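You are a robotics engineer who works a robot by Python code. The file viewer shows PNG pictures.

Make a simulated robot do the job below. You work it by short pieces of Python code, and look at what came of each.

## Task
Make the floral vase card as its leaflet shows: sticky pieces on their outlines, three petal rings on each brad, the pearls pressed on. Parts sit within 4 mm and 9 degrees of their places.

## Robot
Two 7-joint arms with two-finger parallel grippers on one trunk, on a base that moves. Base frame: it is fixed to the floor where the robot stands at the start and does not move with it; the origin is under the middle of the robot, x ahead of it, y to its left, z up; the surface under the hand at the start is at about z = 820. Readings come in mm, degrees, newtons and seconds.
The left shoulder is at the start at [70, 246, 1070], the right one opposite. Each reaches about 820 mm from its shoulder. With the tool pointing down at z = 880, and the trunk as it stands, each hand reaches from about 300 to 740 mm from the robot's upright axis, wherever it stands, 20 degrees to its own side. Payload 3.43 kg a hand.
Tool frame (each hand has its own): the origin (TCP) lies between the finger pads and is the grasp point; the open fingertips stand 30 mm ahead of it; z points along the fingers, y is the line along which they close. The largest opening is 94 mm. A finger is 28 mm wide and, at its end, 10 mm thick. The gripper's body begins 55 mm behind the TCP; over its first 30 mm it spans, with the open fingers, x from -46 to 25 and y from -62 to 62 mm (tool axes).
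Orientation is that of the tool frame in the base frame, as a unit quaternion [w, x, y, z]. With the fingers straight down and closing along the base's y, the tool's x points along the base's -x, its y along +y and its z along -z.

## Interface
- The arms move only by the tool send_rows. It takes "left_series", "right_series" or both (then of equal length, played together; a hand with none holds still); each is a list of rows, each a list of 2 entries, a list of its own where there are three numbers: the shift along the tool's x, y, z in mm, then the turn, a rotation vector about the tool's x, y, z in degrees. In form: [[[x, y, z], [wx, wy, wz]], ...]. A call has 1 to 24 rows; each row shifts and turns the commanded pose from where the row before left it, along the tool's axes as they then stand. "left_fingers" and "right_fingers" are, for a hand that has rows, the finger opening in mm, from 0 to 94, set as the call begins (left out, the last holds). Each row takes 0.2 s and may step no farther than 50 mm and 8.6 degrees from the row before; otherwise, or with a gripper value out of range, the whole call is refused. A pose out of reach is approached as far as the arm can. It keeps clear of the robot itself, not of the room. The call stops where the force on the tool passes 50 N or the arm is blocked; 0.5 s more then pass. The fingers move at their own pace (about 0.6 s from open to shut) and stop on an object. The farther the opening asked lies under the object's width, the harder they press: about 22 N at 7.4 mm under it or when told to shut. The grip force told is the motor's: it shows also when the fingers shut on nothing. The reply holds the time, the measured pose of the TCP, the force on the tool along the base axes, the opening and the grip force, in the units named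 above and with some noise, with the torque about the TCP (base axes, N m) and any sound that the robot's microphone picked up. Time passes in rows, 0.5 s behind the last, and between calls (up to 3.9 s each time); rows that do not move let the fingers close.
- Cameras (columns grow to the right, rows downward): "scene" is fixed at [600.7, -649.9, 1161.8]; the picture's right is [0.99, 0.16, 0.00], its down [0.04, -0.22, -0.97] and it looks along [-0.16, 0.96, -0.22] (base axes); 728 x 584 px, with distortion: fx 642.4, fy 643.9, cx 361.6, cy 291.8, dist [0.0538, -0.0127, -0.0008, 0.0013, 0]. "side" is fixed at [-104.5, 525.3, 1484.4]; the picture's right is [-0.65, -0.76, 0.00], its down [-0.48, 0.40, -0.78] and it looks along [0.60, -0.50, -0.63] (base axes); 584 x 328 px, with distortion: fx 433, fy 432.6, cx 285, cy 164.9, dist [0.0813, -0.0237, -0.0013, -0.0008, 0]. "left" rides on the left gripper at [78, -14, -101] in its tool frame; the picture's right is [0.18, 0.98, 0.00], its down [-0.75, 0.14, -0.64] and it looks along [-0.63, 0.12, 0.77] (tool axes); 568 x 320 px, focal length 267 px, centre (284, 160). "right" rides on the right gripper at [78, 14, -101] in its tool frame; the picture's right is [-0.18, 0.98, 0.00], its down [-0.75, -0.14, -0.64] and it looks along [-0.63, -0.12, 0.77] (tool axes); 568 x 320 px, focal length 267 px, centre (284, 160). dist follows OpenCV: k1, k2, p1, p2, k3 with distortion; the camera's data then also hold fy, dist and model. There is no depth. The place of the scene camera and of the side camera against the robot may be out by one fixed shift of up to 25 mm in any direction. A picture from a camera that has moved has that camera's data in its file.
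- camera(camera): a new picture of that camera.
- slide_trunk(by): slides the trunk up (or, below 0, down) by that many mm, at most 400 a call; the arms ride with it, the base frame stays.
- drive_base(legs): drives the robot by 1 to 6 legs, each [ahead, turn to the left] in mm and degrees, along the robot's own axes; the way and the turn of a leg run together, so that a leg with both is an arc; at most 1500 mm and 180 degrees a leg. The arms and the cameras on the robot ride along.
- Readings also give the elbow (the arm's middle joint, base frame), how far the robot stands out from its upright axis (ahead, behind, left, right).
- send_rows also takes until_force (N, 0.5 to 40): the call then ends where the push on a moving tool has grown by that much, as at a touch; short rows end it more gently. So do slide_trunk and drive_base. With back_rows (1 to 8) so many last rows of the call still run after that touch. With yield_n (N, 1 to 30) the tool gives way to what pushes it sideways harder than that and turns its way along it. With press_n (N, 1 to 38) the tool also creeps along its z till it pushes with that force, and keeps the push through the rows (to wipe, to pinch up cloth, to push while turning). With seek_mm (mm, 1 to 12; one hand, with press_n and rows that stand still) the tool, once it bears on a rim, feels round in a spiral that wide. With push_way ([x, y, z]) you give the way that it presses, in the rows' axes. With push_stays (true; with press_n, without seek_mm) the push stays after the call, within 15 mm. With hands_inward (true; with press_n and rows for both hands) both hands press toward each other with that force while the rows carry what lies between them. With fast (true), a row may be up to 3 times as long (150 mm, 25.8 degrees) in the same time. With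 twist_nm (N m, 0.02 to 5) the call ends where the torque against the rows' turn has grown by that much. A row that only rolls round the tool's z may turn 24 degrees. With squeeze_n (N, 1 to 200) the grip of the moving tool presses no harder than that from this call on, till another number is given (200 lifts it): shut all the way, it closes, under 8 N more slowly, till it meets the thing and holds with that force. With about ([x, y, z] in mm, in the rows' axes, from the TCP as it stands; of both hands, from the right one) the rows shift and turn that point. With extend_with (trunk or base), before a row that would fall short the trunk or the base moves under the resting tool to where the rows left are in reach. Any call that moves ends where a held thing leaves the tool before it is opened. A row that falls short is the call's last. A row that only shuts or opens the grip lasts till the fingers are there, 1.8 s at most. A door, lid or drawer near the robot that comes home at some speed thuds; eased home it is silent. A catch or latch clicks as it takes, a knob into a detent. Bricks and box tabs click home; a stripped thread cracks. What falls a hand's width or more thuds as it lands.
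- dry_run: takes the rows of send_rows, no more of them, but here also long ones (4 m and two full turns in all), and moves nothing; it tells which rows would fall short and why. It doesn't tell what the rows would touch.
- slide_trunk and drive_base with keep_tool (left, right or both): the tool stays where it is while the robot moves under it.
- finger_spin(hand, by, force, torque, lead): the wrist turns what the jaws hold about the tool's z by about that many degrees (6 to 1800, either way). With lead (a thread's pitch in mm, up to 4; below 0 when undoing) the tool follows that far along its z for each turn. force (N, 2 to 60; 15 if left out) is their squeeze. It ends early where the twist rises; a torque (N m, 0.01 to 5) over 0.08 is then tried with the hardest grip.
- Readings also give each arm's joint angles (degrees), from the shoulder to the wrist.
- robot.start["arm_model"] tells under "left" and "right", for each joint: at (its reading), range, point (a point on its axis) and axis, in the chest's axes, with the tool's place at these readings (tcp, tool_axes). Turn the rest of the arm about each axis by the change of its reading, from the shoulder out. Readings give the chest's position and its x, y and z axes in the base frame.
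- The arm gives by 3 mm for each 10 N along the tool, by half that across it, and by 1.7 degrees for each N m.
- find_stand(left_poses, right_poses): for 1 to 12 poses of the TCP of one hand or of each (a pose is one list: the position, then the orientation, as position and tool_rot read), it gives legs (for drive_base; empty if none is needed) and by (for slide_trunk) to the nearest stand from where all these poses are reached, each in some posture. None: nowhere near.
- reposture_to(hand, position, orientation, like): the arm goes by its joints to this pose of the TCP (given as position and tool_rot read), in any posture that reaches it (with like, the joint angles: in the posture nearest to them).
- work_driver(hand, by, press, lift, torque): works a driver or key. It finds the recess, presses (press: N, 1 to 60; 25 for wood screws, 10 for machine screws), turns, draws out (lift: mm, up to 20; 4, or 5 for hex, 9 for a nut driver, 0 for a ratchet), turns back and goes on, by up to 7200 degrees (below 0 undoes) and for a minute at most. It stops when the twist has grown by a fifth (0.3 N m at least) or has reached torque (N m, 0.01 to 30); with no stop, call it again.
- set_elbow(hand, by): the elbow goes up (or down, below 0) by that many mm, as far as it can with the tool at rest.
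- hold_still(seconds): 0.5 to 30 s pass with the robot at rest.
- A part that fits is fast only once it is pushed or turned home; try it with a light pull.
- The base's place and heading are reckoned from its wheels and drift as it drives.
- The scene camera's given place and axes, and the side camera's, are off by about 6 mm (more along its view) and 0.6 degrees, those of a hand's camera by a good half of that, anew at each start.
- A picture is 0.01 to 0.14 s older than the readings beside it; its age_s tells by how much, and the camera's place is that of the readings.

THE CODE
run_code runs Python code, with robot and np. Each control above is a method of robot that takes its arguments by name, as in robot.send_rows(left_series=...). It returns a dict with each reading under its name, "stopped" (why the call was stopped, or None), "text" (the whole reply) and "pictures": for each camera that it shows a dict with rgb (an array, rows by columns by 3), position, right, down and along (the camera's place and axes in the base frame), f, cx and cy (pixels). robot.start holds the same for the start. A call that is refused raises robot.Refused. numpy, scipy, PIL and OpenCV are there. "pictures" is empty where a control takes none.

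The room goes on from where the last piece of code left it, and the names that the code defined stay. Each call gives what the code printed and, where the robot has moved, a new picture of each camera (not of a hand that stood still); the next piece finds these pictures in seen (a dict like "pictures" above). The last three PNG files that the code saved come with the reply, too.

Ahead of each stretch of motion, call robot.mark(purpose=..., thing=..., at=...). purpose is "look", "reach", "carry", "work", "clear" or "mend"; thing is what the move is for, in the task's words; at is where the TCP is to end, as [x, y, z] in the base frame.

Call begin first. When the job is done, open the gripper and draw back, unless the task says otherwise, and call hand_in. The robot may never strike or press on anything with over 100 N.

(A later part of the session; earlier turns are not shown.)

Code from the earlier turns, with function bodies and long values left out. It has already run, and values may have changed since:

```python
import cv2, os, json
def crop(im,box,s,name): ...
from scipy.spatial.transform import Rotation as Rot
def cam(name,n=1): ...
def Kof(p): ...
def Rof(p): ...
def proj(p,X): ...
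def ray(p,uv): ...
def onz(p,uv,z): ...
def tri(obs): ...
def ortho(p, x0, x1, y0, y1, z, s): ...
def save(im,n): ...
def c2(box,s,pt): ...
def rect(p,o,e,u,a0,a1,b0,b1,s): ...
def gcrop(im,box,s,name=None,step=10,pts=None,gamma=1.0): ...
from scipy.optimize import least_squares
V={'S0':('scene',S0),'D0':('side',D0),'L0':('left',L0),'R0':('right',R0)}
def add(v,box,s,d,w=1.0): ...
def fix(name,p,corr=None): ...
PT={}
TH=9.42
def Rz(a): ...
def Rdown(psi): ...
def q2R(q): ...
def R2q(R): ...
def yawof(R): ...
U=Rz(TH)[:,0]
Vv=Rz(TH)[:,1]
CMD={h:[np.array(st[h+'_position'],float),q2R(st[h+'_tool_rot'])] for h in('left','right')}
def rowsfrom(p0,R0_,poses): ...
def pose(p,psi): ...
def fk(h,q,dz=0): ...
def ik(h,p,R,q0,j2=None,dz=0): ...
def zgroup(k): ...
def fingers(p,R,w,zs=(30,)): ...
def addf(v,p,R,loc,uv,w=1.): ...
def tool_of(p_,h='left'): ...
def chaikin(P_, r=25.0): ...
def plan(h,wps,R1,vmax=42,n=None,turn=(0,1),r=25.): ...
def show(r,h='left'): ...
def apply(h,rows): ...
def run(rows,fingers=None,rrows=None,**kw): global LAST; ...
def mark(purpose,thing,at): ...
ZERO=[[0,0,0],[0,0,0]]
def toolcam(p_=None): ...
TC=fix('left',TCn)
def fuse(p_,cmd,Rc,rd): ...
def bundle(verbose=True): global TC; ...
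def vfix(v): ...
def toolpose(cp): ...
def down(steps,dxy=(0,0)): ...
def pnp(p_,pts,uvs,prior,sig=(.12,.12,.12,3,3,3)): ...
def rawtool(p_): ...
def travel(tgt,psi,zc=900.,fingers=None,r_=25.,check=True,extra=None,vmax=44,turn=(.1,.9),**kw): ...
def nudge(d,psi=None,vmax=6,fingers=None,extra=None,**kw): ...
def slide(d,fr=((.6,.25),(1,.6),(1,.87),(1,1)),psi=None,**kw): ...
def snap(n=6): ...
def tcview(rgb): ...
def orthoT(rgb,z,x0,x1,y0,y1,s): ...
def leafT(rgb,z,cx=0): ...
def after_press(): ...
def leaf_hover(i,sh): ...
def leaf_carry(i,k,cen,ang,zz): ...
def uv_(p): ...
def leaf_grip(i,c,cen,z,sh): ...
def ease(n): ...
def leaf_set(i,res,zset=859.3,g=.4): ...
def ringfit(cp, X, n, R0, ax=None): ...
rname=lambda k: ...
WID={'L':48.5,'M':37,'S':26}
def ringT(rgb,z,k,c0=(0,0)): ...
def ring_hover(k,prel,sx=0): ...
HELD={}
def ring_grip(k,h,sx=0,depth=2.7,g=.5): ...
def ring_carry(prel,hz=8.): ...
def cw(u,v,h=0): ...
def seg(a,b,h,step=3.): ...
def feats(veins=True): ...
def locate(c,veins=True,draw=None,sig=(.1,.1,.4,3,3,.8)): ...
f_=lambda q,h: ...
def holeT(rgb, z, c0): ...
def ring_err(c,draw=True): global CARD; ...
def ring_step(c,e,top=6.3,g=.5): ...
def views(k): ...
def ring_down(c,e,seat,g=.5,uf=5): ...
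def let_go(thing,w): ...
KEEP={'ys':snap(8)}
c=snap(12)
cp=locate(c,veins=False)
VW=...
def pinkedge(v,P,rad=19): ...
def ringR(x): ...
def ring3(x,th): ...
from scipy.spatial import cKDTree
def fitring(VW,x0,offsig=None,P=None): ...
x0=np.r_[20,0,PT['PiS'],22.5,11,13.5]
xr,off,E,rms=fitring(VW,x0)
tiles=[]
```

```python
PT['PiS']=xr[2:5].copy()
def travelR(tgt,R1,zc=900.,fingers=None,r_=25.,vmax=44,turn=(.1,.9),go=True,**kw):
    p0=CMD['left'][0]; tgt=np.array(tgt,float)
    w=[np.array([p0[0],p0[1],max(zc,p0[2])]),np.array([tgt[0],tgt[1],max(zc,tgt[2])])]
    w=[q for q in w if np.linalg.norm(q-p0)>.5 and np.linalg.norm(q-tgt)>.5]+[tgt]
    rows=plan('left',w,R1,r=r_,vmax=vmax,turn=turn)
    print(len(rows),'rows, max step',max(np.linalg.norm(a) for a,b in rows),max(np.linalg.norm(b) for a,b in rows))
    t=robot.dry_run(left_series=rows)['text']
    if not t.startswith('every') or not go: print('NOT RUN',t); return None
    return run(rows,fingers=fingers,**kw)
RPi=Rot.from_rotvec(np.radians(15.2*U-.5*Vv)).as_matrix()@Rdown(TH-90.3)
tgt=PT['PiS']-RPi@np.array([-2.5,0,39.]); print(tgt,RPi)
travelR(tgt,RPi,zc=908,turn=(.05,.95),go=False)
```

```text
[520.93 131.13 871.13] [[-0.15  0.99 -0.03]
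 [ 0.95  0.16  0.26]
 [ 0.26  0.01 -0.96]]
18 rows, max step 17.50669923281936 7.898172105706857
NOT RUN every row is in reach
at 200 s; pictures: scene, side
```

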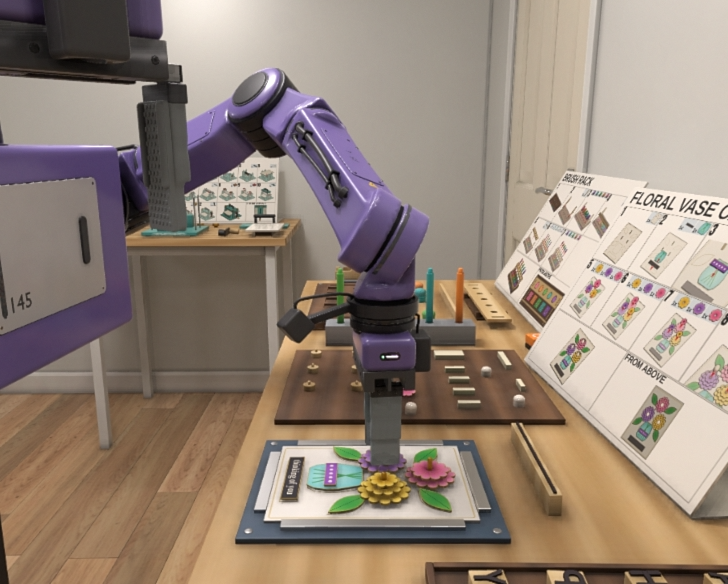

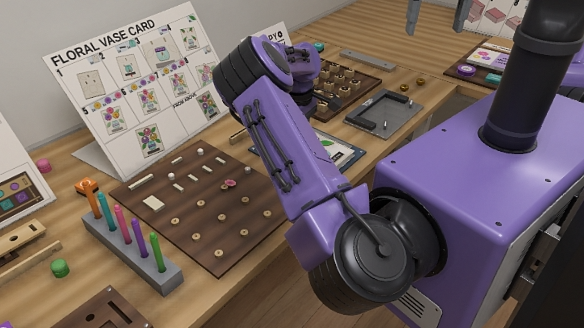

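```python
mark('reach',rname('PiS'),PT['PiS']-RPi@np.array([-2.5,0,27.5]))
r=travelR(tgt,RPi,zc=908,turn=(.07,.95),fingers=37)
c=snap(8); KEEP['pis']=c; pt,Rt=c['tool']; q=Rt.T@(PT['PiS']-pt); print(q)
cen,r0,ph=ringT(c['rgb'],q[2],'PiS',q[:2]); print(cen,r0,ph,'world',pt+Rt@np.r_[cen,q[2]])
gcrop(c['rgb'],(220,55,360,175),7,'a.png',gamma=.8,pts=proj(c,ring3(xr,np.radians(np.arange(0,360,4.)))))
```

```text
18 rows, max step 17.506699232819365 8.077676017200188
t 203.7 stop: None pos [521.9 130.4 872.8] err [ 0.97 -0.73  1.67] rot err [-0.14 -0.09  0.12] F [0.6, -0.3, 0.4] w 37.1 grip 0.1 q [110.2, 23.6, 62.1, 89.3, -44.2, -103.4, 10.7]
    {"left joints allow a turn about the tool's z of": [220.0, -200.0]}
[-2.13 -1.05 40.75]
[-2.41 -1.53] 12.775582911932268 22.005132286673764 world [519.54 138.55 832.77]
at 204 s; pictures: scene, left, side, a.png
```

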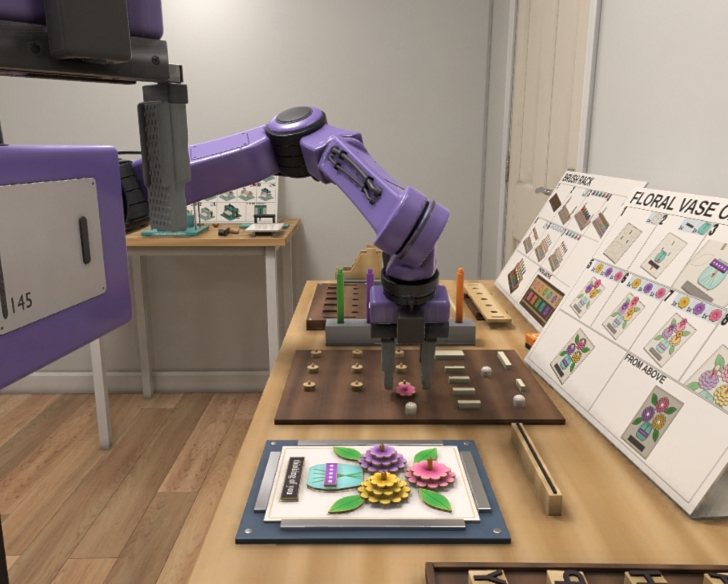

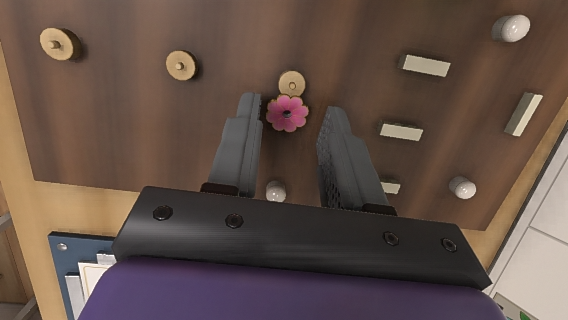

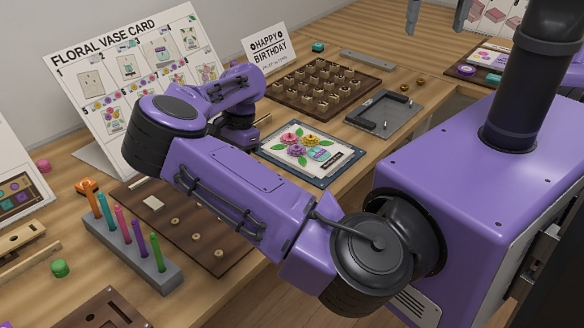

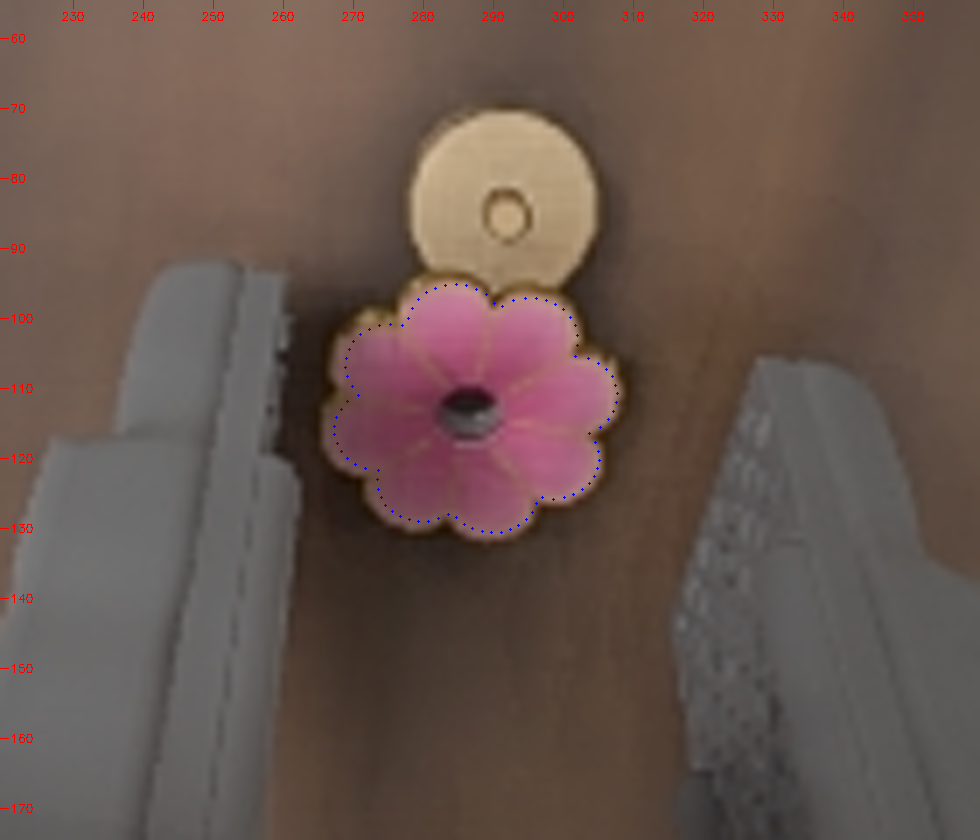

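```python
VW['pis']=c
xr2,off,E,rms=fitring(VW,xr,offsig={'pis':.4}); print(xr2,rms,off[-1])
P=pt+Rt@np.r_[cen,q[2]]; P[2]+= (xr2[4]-xr[4])
CMD['left'][0]=CMD['left'][0]+(pt-CMD['left'][0])*[.5,.5,.8]
w=P-Rt@np.array([-2.5,0,30-2.9]); print(w)
p0,R0_=CMD['left']; d=R0_.T@(w-p0); print(d)
rows=rowsfrom(p0,R0_,[(p0+R0_@(d*np.array([f,f,g])),R0_) for f,g in ((.6,.25),(1,.6),(1,.87),(1,1))])
r=run(rows)
c=snap(6); pt,Rt=c['tool']; q=Rt.T@(P-pt); print(q)
gcrop(c['rgb'],(220,55,360,175),7,'a.png',gamma=.8,pts=proj(c,ring3(xr2,np.radians(np.arange(0,360,4.)))))
```

```text
[ 15.42  -1.18 519.8  138.71 832.78  22.25  10.08  12.72] 0.2702423158621073 [-0.01 -0.05]
[520.07 133.93 859.52]
[-0.22 -1.01 13.3 ]
t 204.8 stop: None pos [519.3 133.  860.4] err [-0.77 -0.93  0.88] rot err [-0.23 -0.01  0.13] F [1.0, 1.1, 2.3] w 37.1 grip 0.1 q [109.3, 24.0, 61.5, 90.0, -45.8, -101.7, 10.5]
    {"left joints allow a turn about the tool's z of": [220.0, -200.0]}
[-2.27  0.72 27.82]
at 205 s; pictures: scene, left, side, a.png
```

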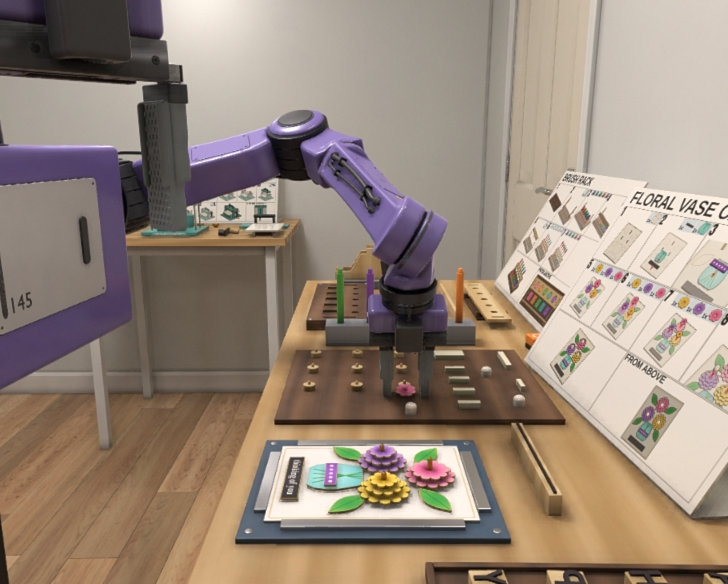

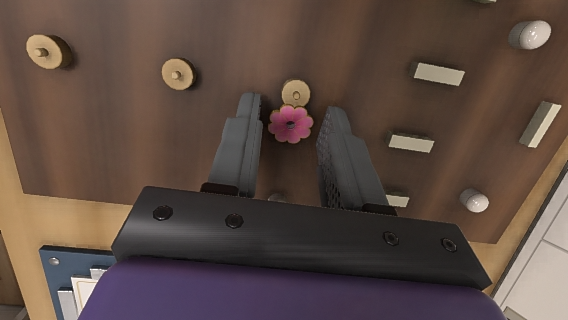

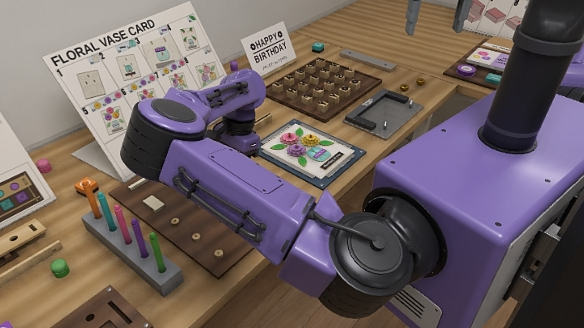

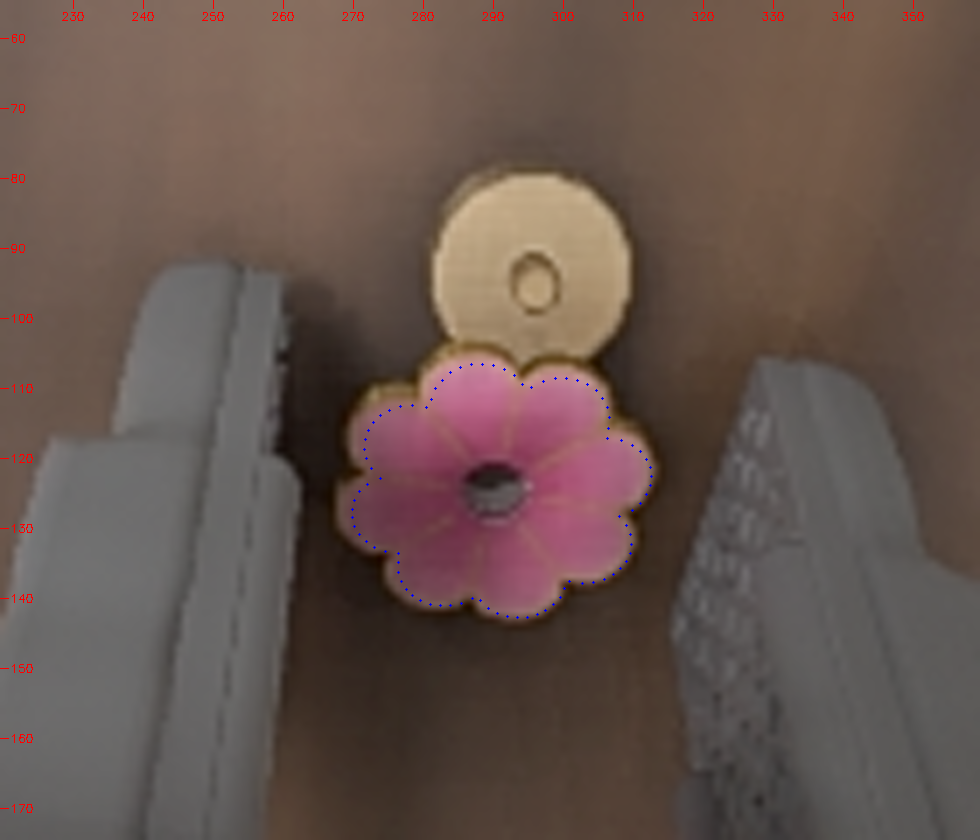

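```python
KEEP['pis2']=c
r=run([ZERO],fingers=WID['S']-6.5)
c=snap(8); KEEP['pis3']=c; pt,Rt=c['tool']; zz=((Rt.T@(P-pt))[2]+q[2])/2
cen,r0,ph=ringT(c['rgb'],zz,'PiS',(-2.3,0)); print('held',cen,r0,ph,zz, holeT(c['rgb'],zz,cen))
HELD.update(k='PiS',cen=cen,z=zz,ph=ph,c=c)
gcrop(c['rgb'],(220,55,360,175),7,'a.png',gamma=.8,pts=proj(TC,[np.r_[cen,zz]]))
```

```text
t 205.9 stop: None pos [519.3 132.6 860.4] err [-0.77 -1.33  0.88] rot err [-0.15  0.07  0.14] F [-0.8, 0.7, -0.2] w 25.4 grip 17.5 q [108.6, 24.3, 62.4, 89.9, -46.1, -102.7, 11.0]
    {'left_mean force': [-0.07, 0.04, 0.6], 'right_mean force': [-0.23, 0.03, 0.17], "left joints allow a turn about the tool's z of": [220.0, -200.0]}
held [-1.96 -0.05] 12.82844719478199 21.235212726185065 27.87052334691174 (array([-1.62, -0.05]), np.float64(2.5915899749917974))
at 206 s; pictures: scene, left, side, a.png
```

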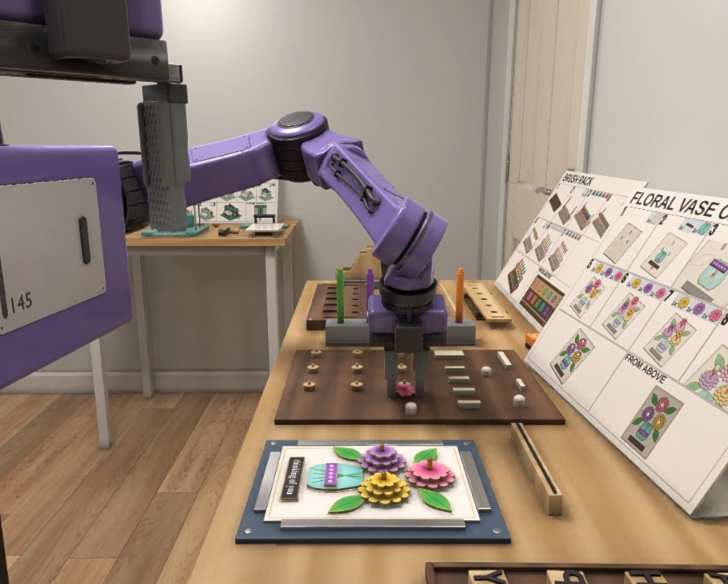

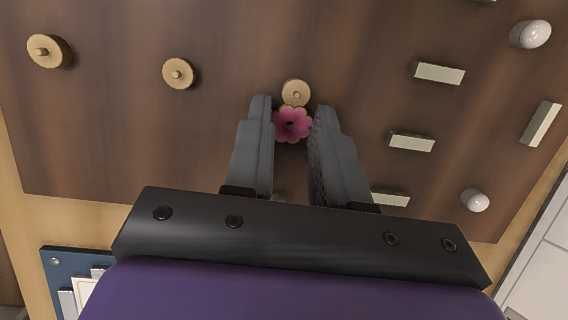

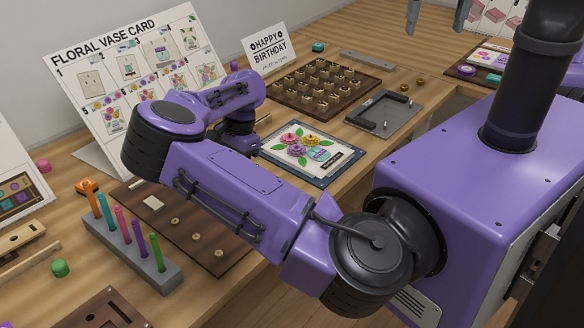

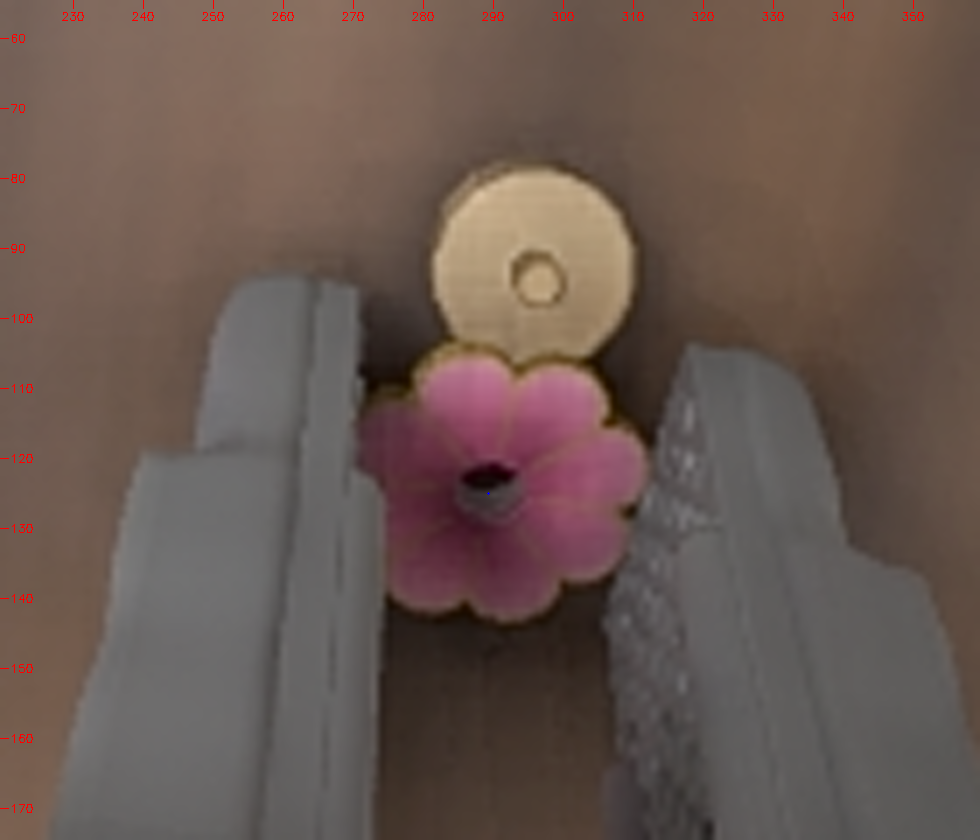

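```python
c=ring_carry(-82.5,hz=5)
KEEP['pis4']=c
print(ringT(c['rgb'],HELD['z'],'PiS',HELD['cen']))
e=ring_err(c); views('PiS')
```

```text
yaw -83.76478727381493
t 208.3 stop: None pos [564.9 -75.2 889.2] err [ 1.48 -1.21  0.33] rot err [ 0.27 -0.21  0.03] F [0.5, -0.4, -0.6] w 25.4 grip 17.6 q [100.3, -7.5, 71.9, 50.5, -39.7, -98.6, 10.9]
    {"left joints allow a turn about the tool's z of": [190.0, -180.0]}
ring minus brad [ 1.53 -0.69 10.7 ]
(array([-1.71, -0.8 ]), np.float64(12.872715758233111), np.float64(-17.16790009393091))
locate n 93 (veins 0 ) rms 0.05 dx [-0.01 -0.03  0.09 -0.1  -0.35  0.21]
hole [-2.22  0.11] 2.63 error u,v 1.35 -1.12 ring top over brad tip 9.3 card shift [ 0.04 -1.62  0.  ]
at 208 s; pictures: scene, left, side, a.png
```

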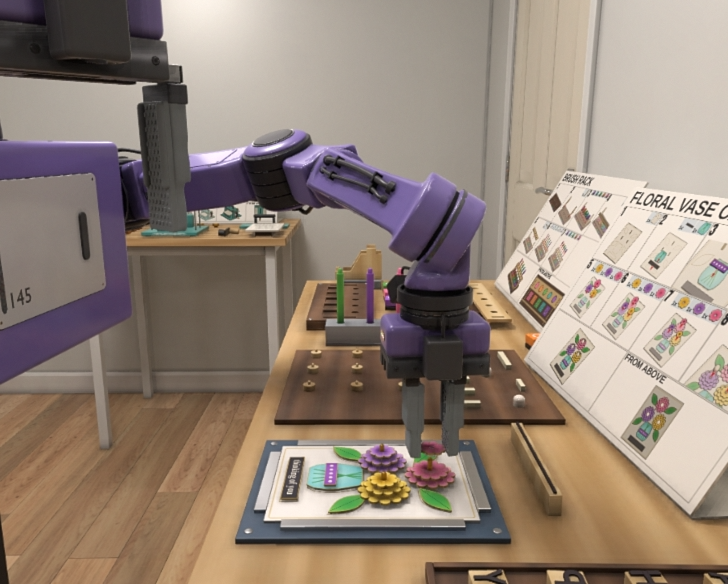

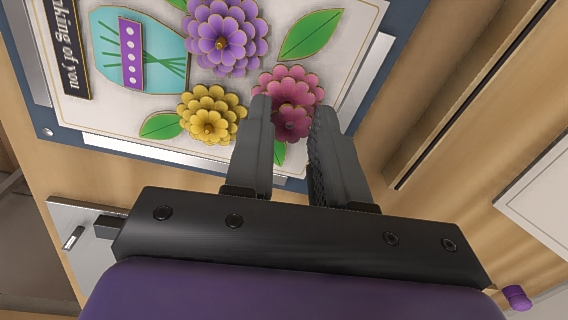

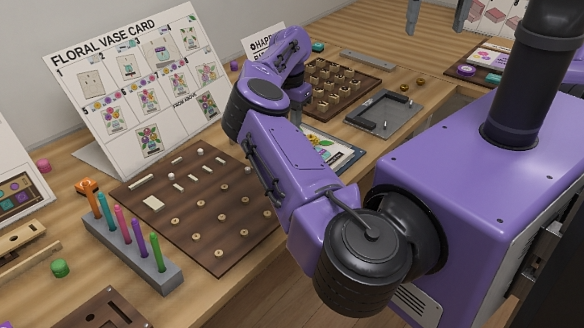

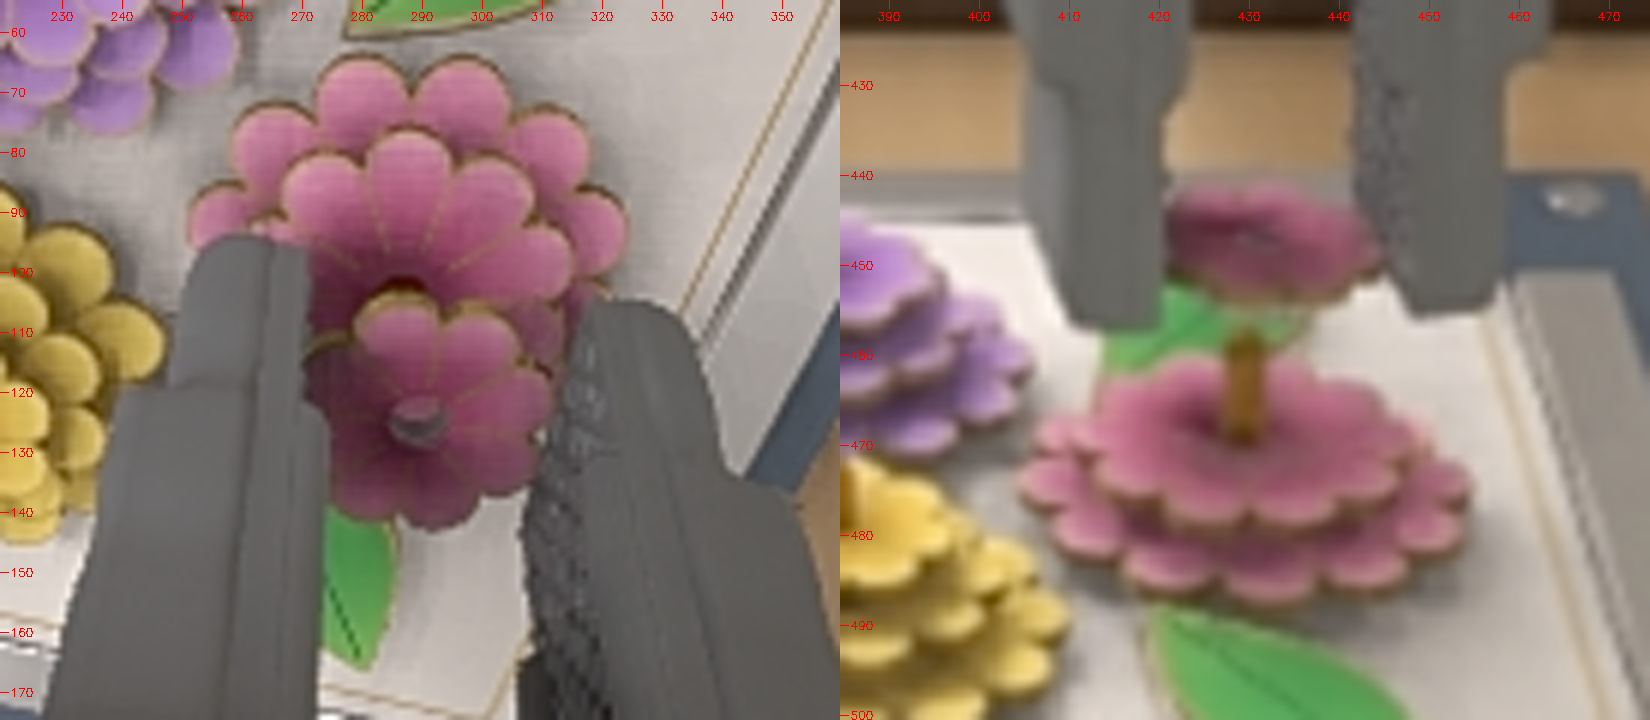

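```python
mark('carry',rname('PiS'),[563.5,-74,871])
c,e=ring_step(c,e,top=6.0,g=.4); views('PiS')
```

```text
t 209.2 stop: None pos [563.5 -73.7 885.1] err [ 0.13  0.18 -0.46] rot err [ 0.27 -0.21  0.03] F [-0.6, -1.0, 0.1] w 25.4 grip 17.2 q [100.3, -7.0, 71.7, 51.7, -40.0, -97.9, 11.1]
    {"left joints allow a turn about the tool's z of": [190.0, -180.0]}
locate n 93 (veins 0 ) rms 0.05 dx [-0.   -0.02  0.07 -0.1  -0.29 -0.21]
hole [-2.47  0.1 ] 2.44 error u,v -0.19 0.17 ring top over brad tip 6.2 card shift [ 0.19 -1.85  0.  ]
at 209 s; pictures: scene, left, side, a.png
```

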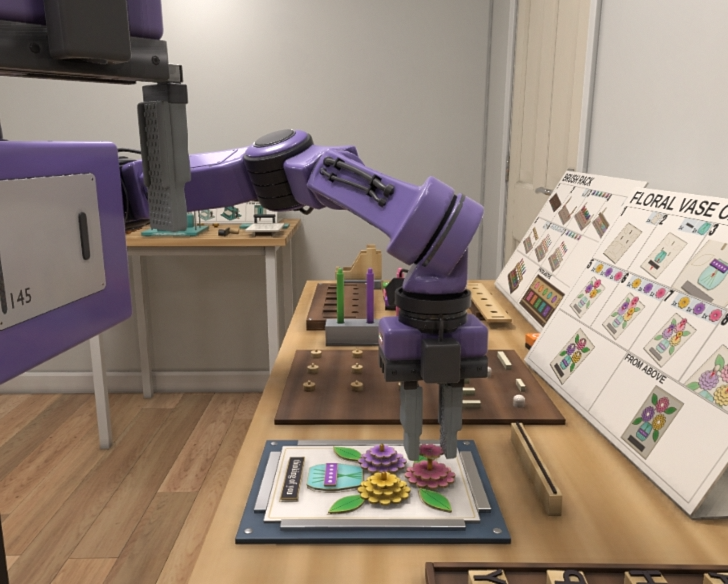

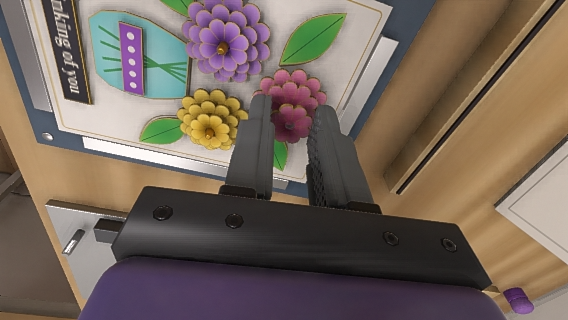

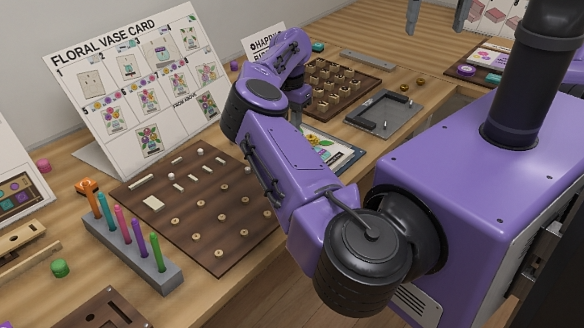

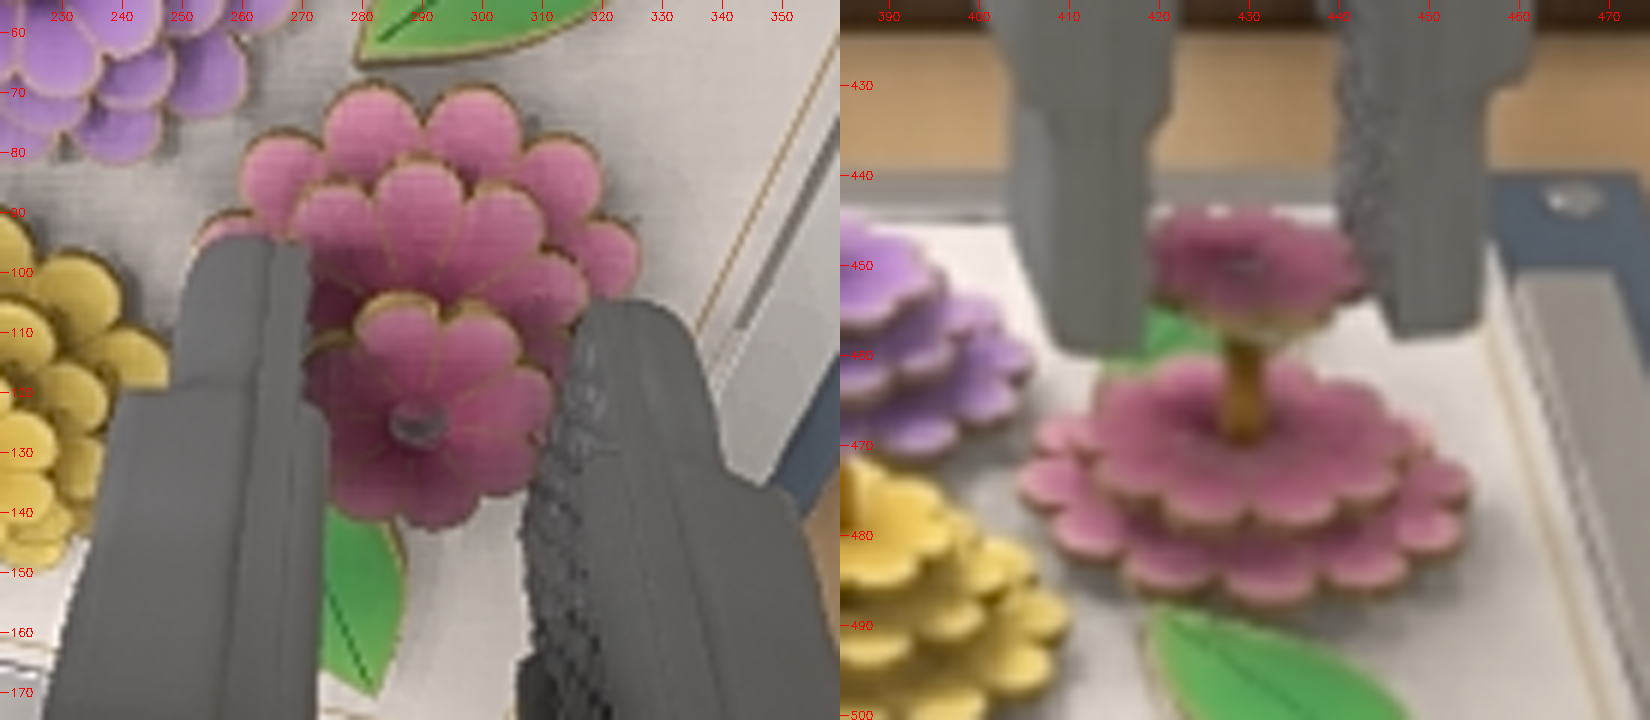

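```python
c,top=ring_down(c,e,15.8,g=.3); views('PiS')
```

```text
t 211.5 stop: None pos [563.  -74.2 871.4] err [-0.43 -0.27  0.22] rot err [ 0.27 -0.21  0.03] F [-0.5, 0.1, -0.3] w 25.4 grip 17.6 q [99.1, -7.3, 70.7, 51.4, -41.0, -96.2, 10.3]
    {"left joints allow a turn about the tool's z of": [190.0, -180.0]}
locate n 96 (veins 0 ) rms 0.05 dx [-0.03 -0.02 -0.02 -0.82  0.32  0.71]
ring top over card 16.3 hand minus brad [-0.34 -0.72]
at 212 s; pictures: scene, left, side, a.png
```

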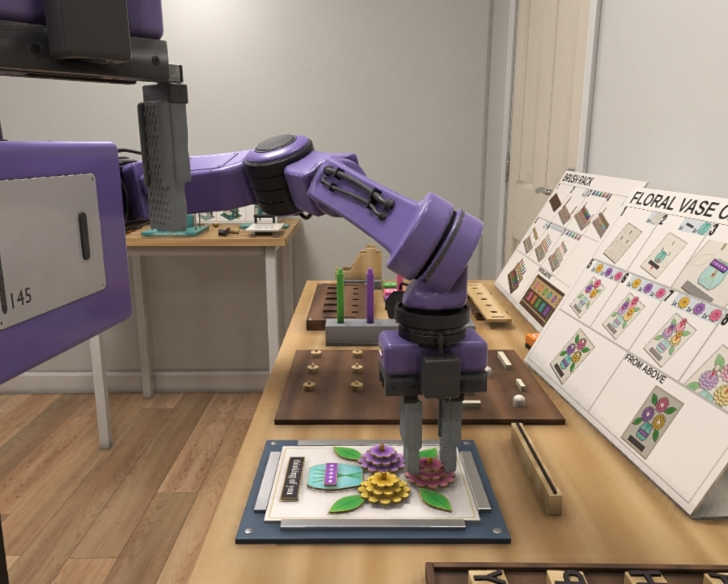

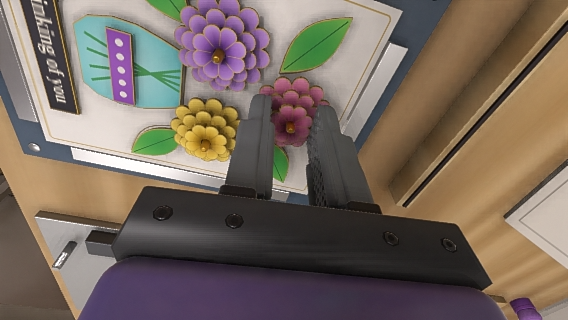

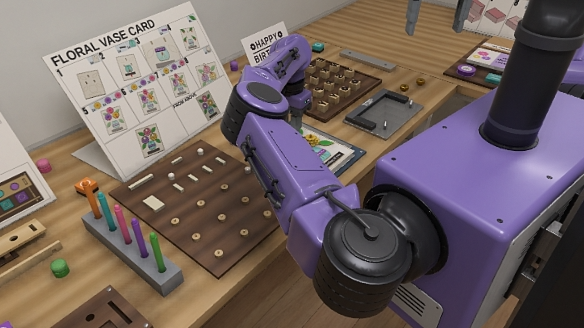

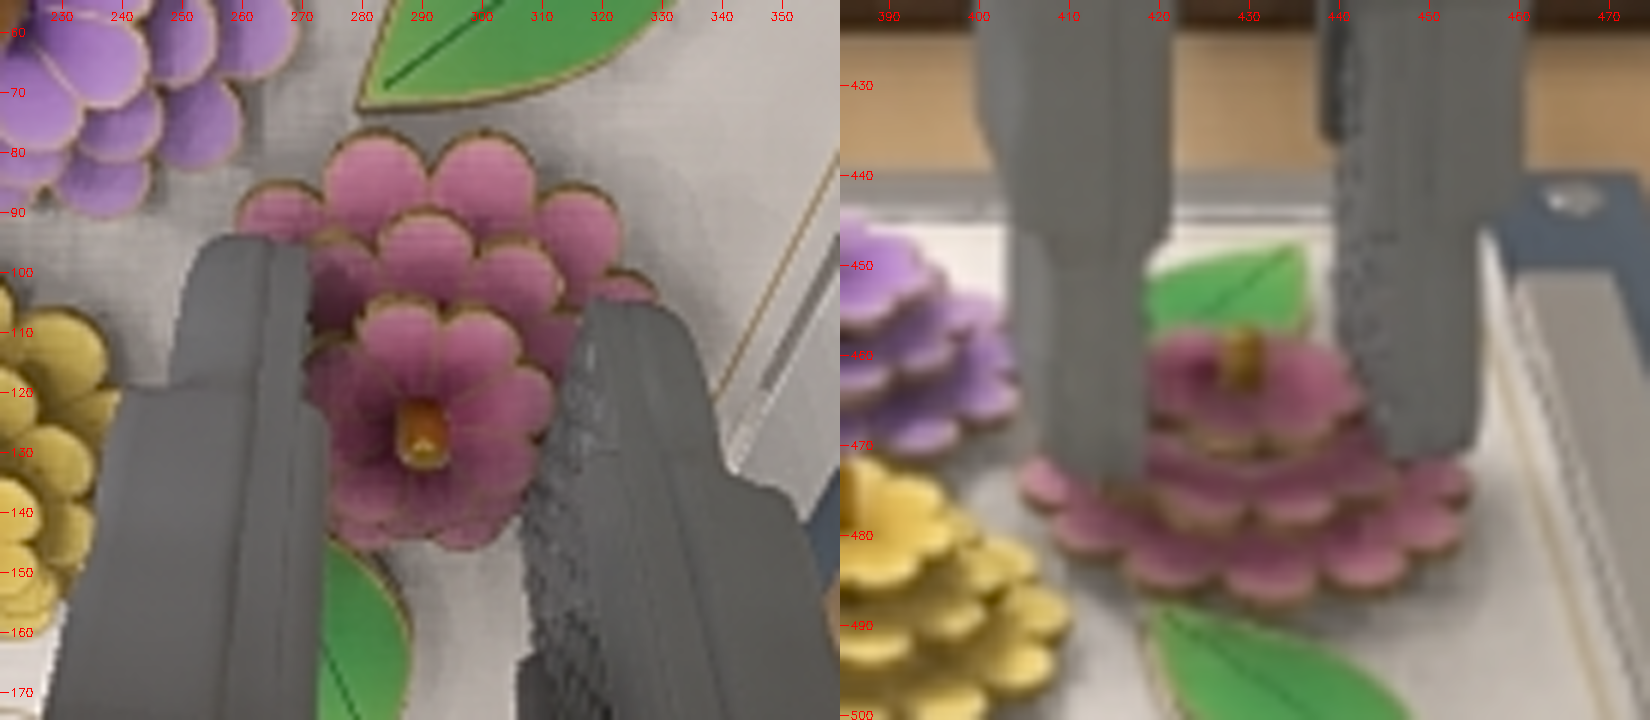

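```python
let_go(rname('PiS'),31)
c=snap(8); KEEP['pis5']=c
Sx=cam('scene',16); Dx=cam('side',16)
Sf=fix('scene',Sx); Df=fix('side',Dx)
PE={'A':np.array([531,81,832.]),'B':np.array([663,127,832.]),'C':np.array([625,227,832.])}
PV={'S':Sf,'D':Df,'L6':VW['L6'],'pus3':KEEP['pus3'],'pis':KEEP['pis'],'pis2':KEEP['pis2'],'ys':KEEP['ys']}
rowsim=[]
for n,P_ in PE.items():
    tiles=[]
    for k,v in PV.items():
        u=proj(v,P_)[0]; d=(P_-v['position'])@v['along']; hw=int(v['f']*17/d)+2; x,y=int(u[0]),int(u[1])
        pad=cv2.copyMakeBorder(v['rgb'],400,400,400,400,cv2.BORDER_CONSTANT)
        t=cv2.resize(pad[y+400-hw:y+400+hw,x+400-hw:x+400+hw],(240,240),interpolation=cv2.INTER_CUBIC) if -300<x<900 and -300<y<700 else np.zeros((240,240,3),np.uint8)
        cv2.putText(t,n+' '+k,(5,20),0,.6,(255,255,0),2); tiles.append(t)
    rowsim.append(np.hstack(tiles))
save(np.vstack(rowsim),'b.png'); views('PiS')
```

```text
t 212.6 stop: None pos [562.4 -72.8 872.2] err [-1.03  1.13  0.91] rot err [ 0.02 -0.16  0.03] F [-0.1, -0.2, -0.4] w 31.2 grip 0.1 q [99.2, -7.0, 70.7, 51.8, -41.1, -95.8, 10.2]
    {'left_mean force': [0.11, -0.04, 0.03], 'right_mean force': [0.0, -0.05, 0.03], "left joints allow a turn about the tool's z of": [190.0, -180.0]}
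at 213 s; pictures: scene, left, side, b.png, a.png
```

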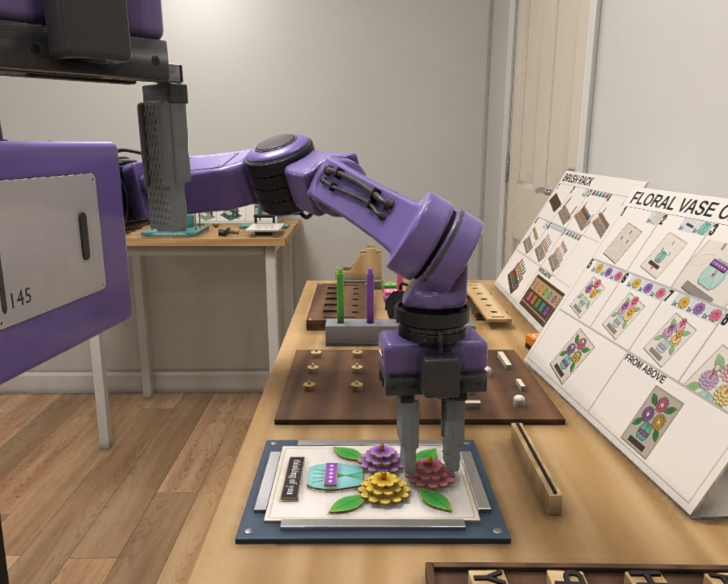

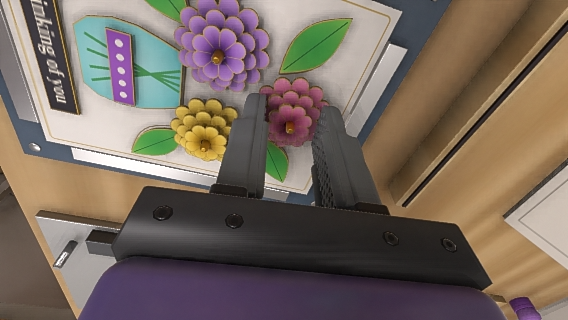

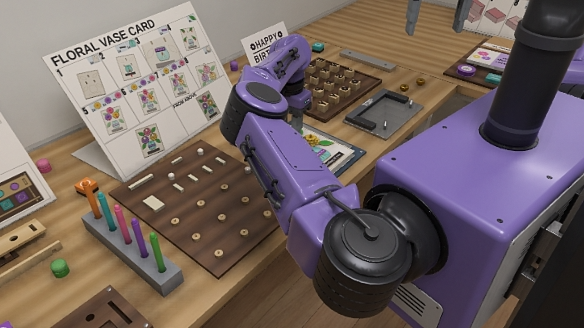

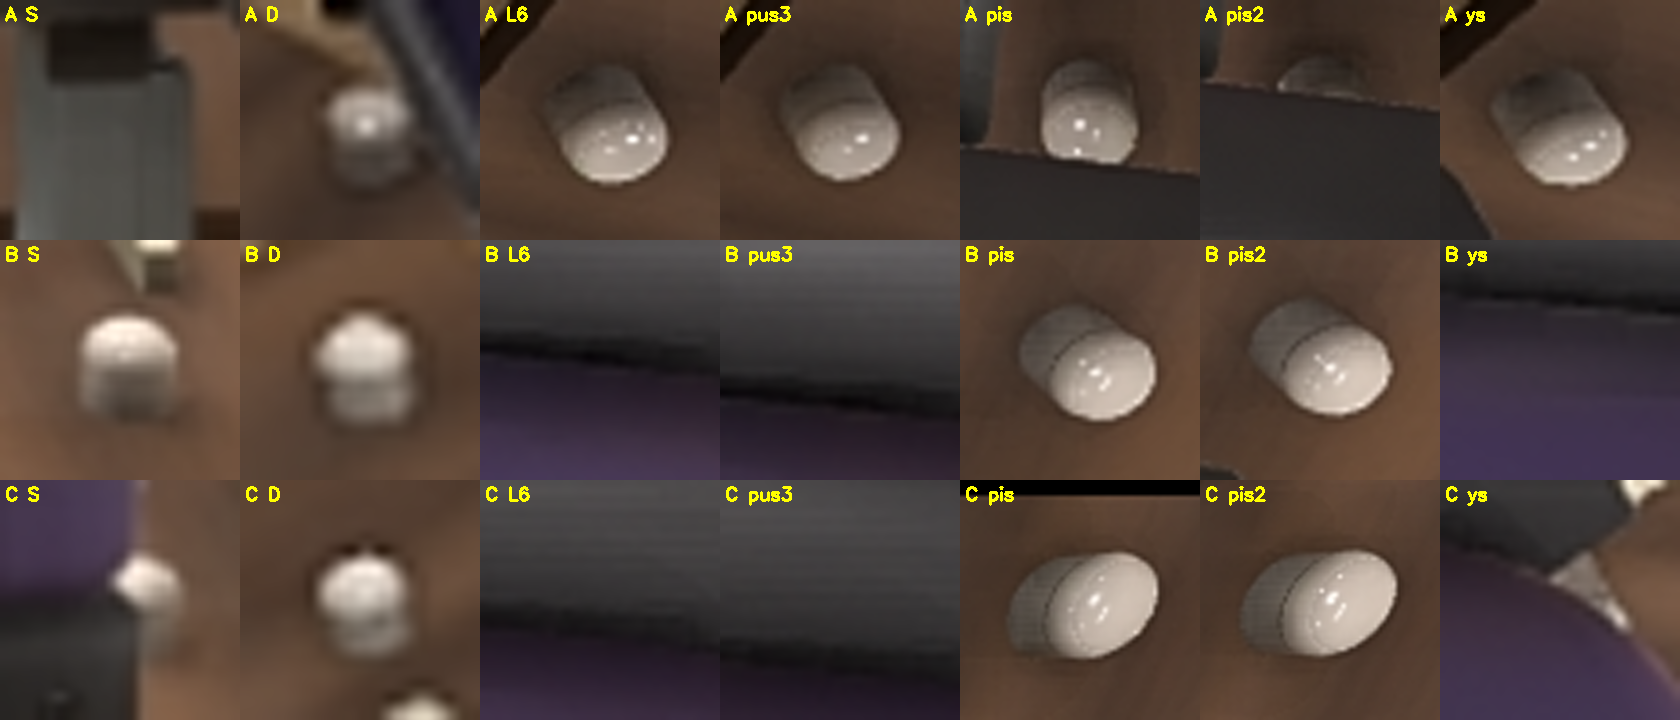

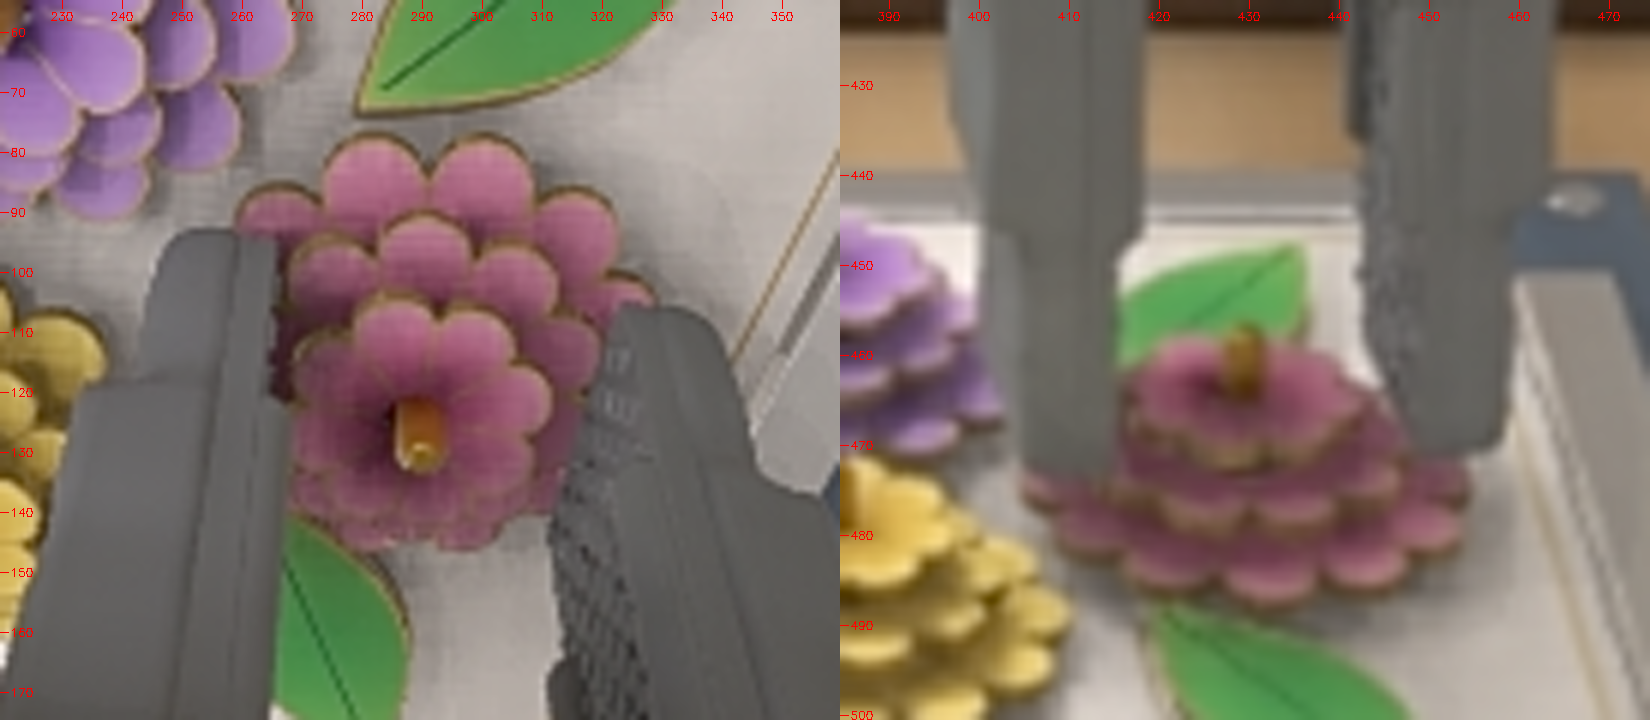

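```python
def pearlpts(R,h1,h2,Rd=None):
    Rd=R if Rd is None else Rd
    th=np.radians(np.arange(0,360,6.)); o=[np.c_[R*np.cos(th),R*np.sin(th),0*th]]
    for a in np.radians(np.arange(0,91,6.)): o.append(np.c_[Rd*np.cos(a)*np.cos(th),Rd*np.cos(a)*np.sin(th),0*th+h1+h2*np.sin(a)])
    return np.vstack(o)
DIRS=np.stack([np.cos(np.radians(np.arange(0,360,10.))),np.sin(np.radians(np.arange(0,360,10.)))],1)
def pearlmask(v,P):
    u=proj(v,P)[0]; d=(P-v['position'])@v['along']; hw=int(v['f']*19/d)+3; x,y=int(u[0]),int(u[1]); s=8
    pad=cv2.copyMakeBorder(v['rgb'],100,100,100,100,cv2.BORDER_REPLICATE)
    t=cv2.resize(pad[y+100-hw:y+100+hw,x+100-hw:x+100+hw].astype(np.float32),None,fx=s,fy=s,interpolation=cv2.INTER_CUBIC)
    bgc=np.median(t.reshape(-1,3),0); k=bgc[2]/bgc[0]
    w=t[...,2]-k*t[...,0]; w=cv2.GaussianBlur(w,(0,0),3)
    loc=cv2.dilate(w,np.ones((25,25),np.uint8)); m=((w>.5*loc)&(w>4)).astype(np.uint8)
    m=cv2.morphologyEx(m,cv2.MORPH_CLOSE,np.ones((21,21),np.uint8))
    n,lab,st,cen=cv2.connectedComponentsWithStats(m); j=1+np.argmin([np.hypot(*(cen[i]-hw*s))+(1e3 if st[i,4]<1500 else 0) for i in range(1,n)])
    cs,_=cv2.findContours((lab==j).astype(np.uint8),cv2.RETR_EXTERNAL,cv2.CHAIN_APPROX_NONE); C=max(cs,key=len)[:,0].astype(float)
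    return (C+.5)/s-.5+[x-hw,y-hw]
OB=[('A','L6'),('A','pus3'),('A','ys'),('B','S'),('B','D'),('B','pis'),('B','pis2'),('C','D'),('C','pis'),('C','pis2')]
SUP=[(pearlmask(PV[k],PE[n])@DIRS.T).max(0) for n,k in OB]
def f(z):
    out=[]; M=pearlpts(*z[:3])
    for i,(n,k) in enumerate(OB):
        j='ABC'.index(n); o=z[10+2*i:12+2*i]
        uv=proj(PV[k],M+np.r_[z[4+2*j:6+2*j],z[3]])+o
        out.append(((uv@DIRS.T).max(0)-SUP[i])*(.4 if k in 'SD' else 1)); out.append(o*.6)
    out.append([(z[3]-825.4)*1.])
    return np.concatenate(out)
s=least_squares(f,np.r_[7,9,5,825.4,531,81,663,127,625,227,np.zeros(2*len(OB))],loss='soft_l1',f_scale=.4); zp=s.x; print(zp[:10],zp[10:].reshape(-1,2))
tiles=[]
for i,(n,k) in enumerate(OB):
    v=PV[k]; j='ABC'.index(n); uv=proj(v,pearlpts(*zp[:3])+np.r_[zp[4+2*j:6+2*j],zp[3]])+zp[10+2*i:12+2*i]
    u=uv.mean(0); d=(PE[n]-v['position'])@v['along']; hw=int(v['f']*17/d)+2; x,y=int(u[0]),int(u[1]); sc=160/hw
    pad=cv2.copyMakeBorder(v['rgb'],100,100,100,100,cv2.BORDER_CONSTANT); t=cv2.resize(pad[y+100-hw:y+100+hw,x+100-hw:x+100+hw],(320,320),interpolation=cv2.INTER_CUBIC)
    for q_ in np.vstack([cv2.convexHull(uv.astype(np.float32))[:,0],uv[60:120]]): cv2.circle(t,(int((q_[0]-x+hw+.5)*sc),int((q_[1]-y+hw+.5)*sc)),1,(0,255,0),-1)
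    tiles.append(t)
save(np.vstack([np.hstack(tiles[:5]),np.hstack(tiles[5:])]),'a.png')
```

```text
[  6.73   9.21   4.94 825.35 531.89  81.74 663.48 127.29 625.58 226.76] [[ 1.15  0.25]
 [-0.24 -0.34]
 [-0.21  0.07]
 [ 0.01 -3.1 ]
 [-0.04 -0.27]
 [ 0.27  0.5 ]
 [-0.59 -0.15]
 [-0.02 -0.4 ]
 [ 0.68 -0.27]
 [-0.18 -0.86]]
at 213 s; pictures: a.png
```

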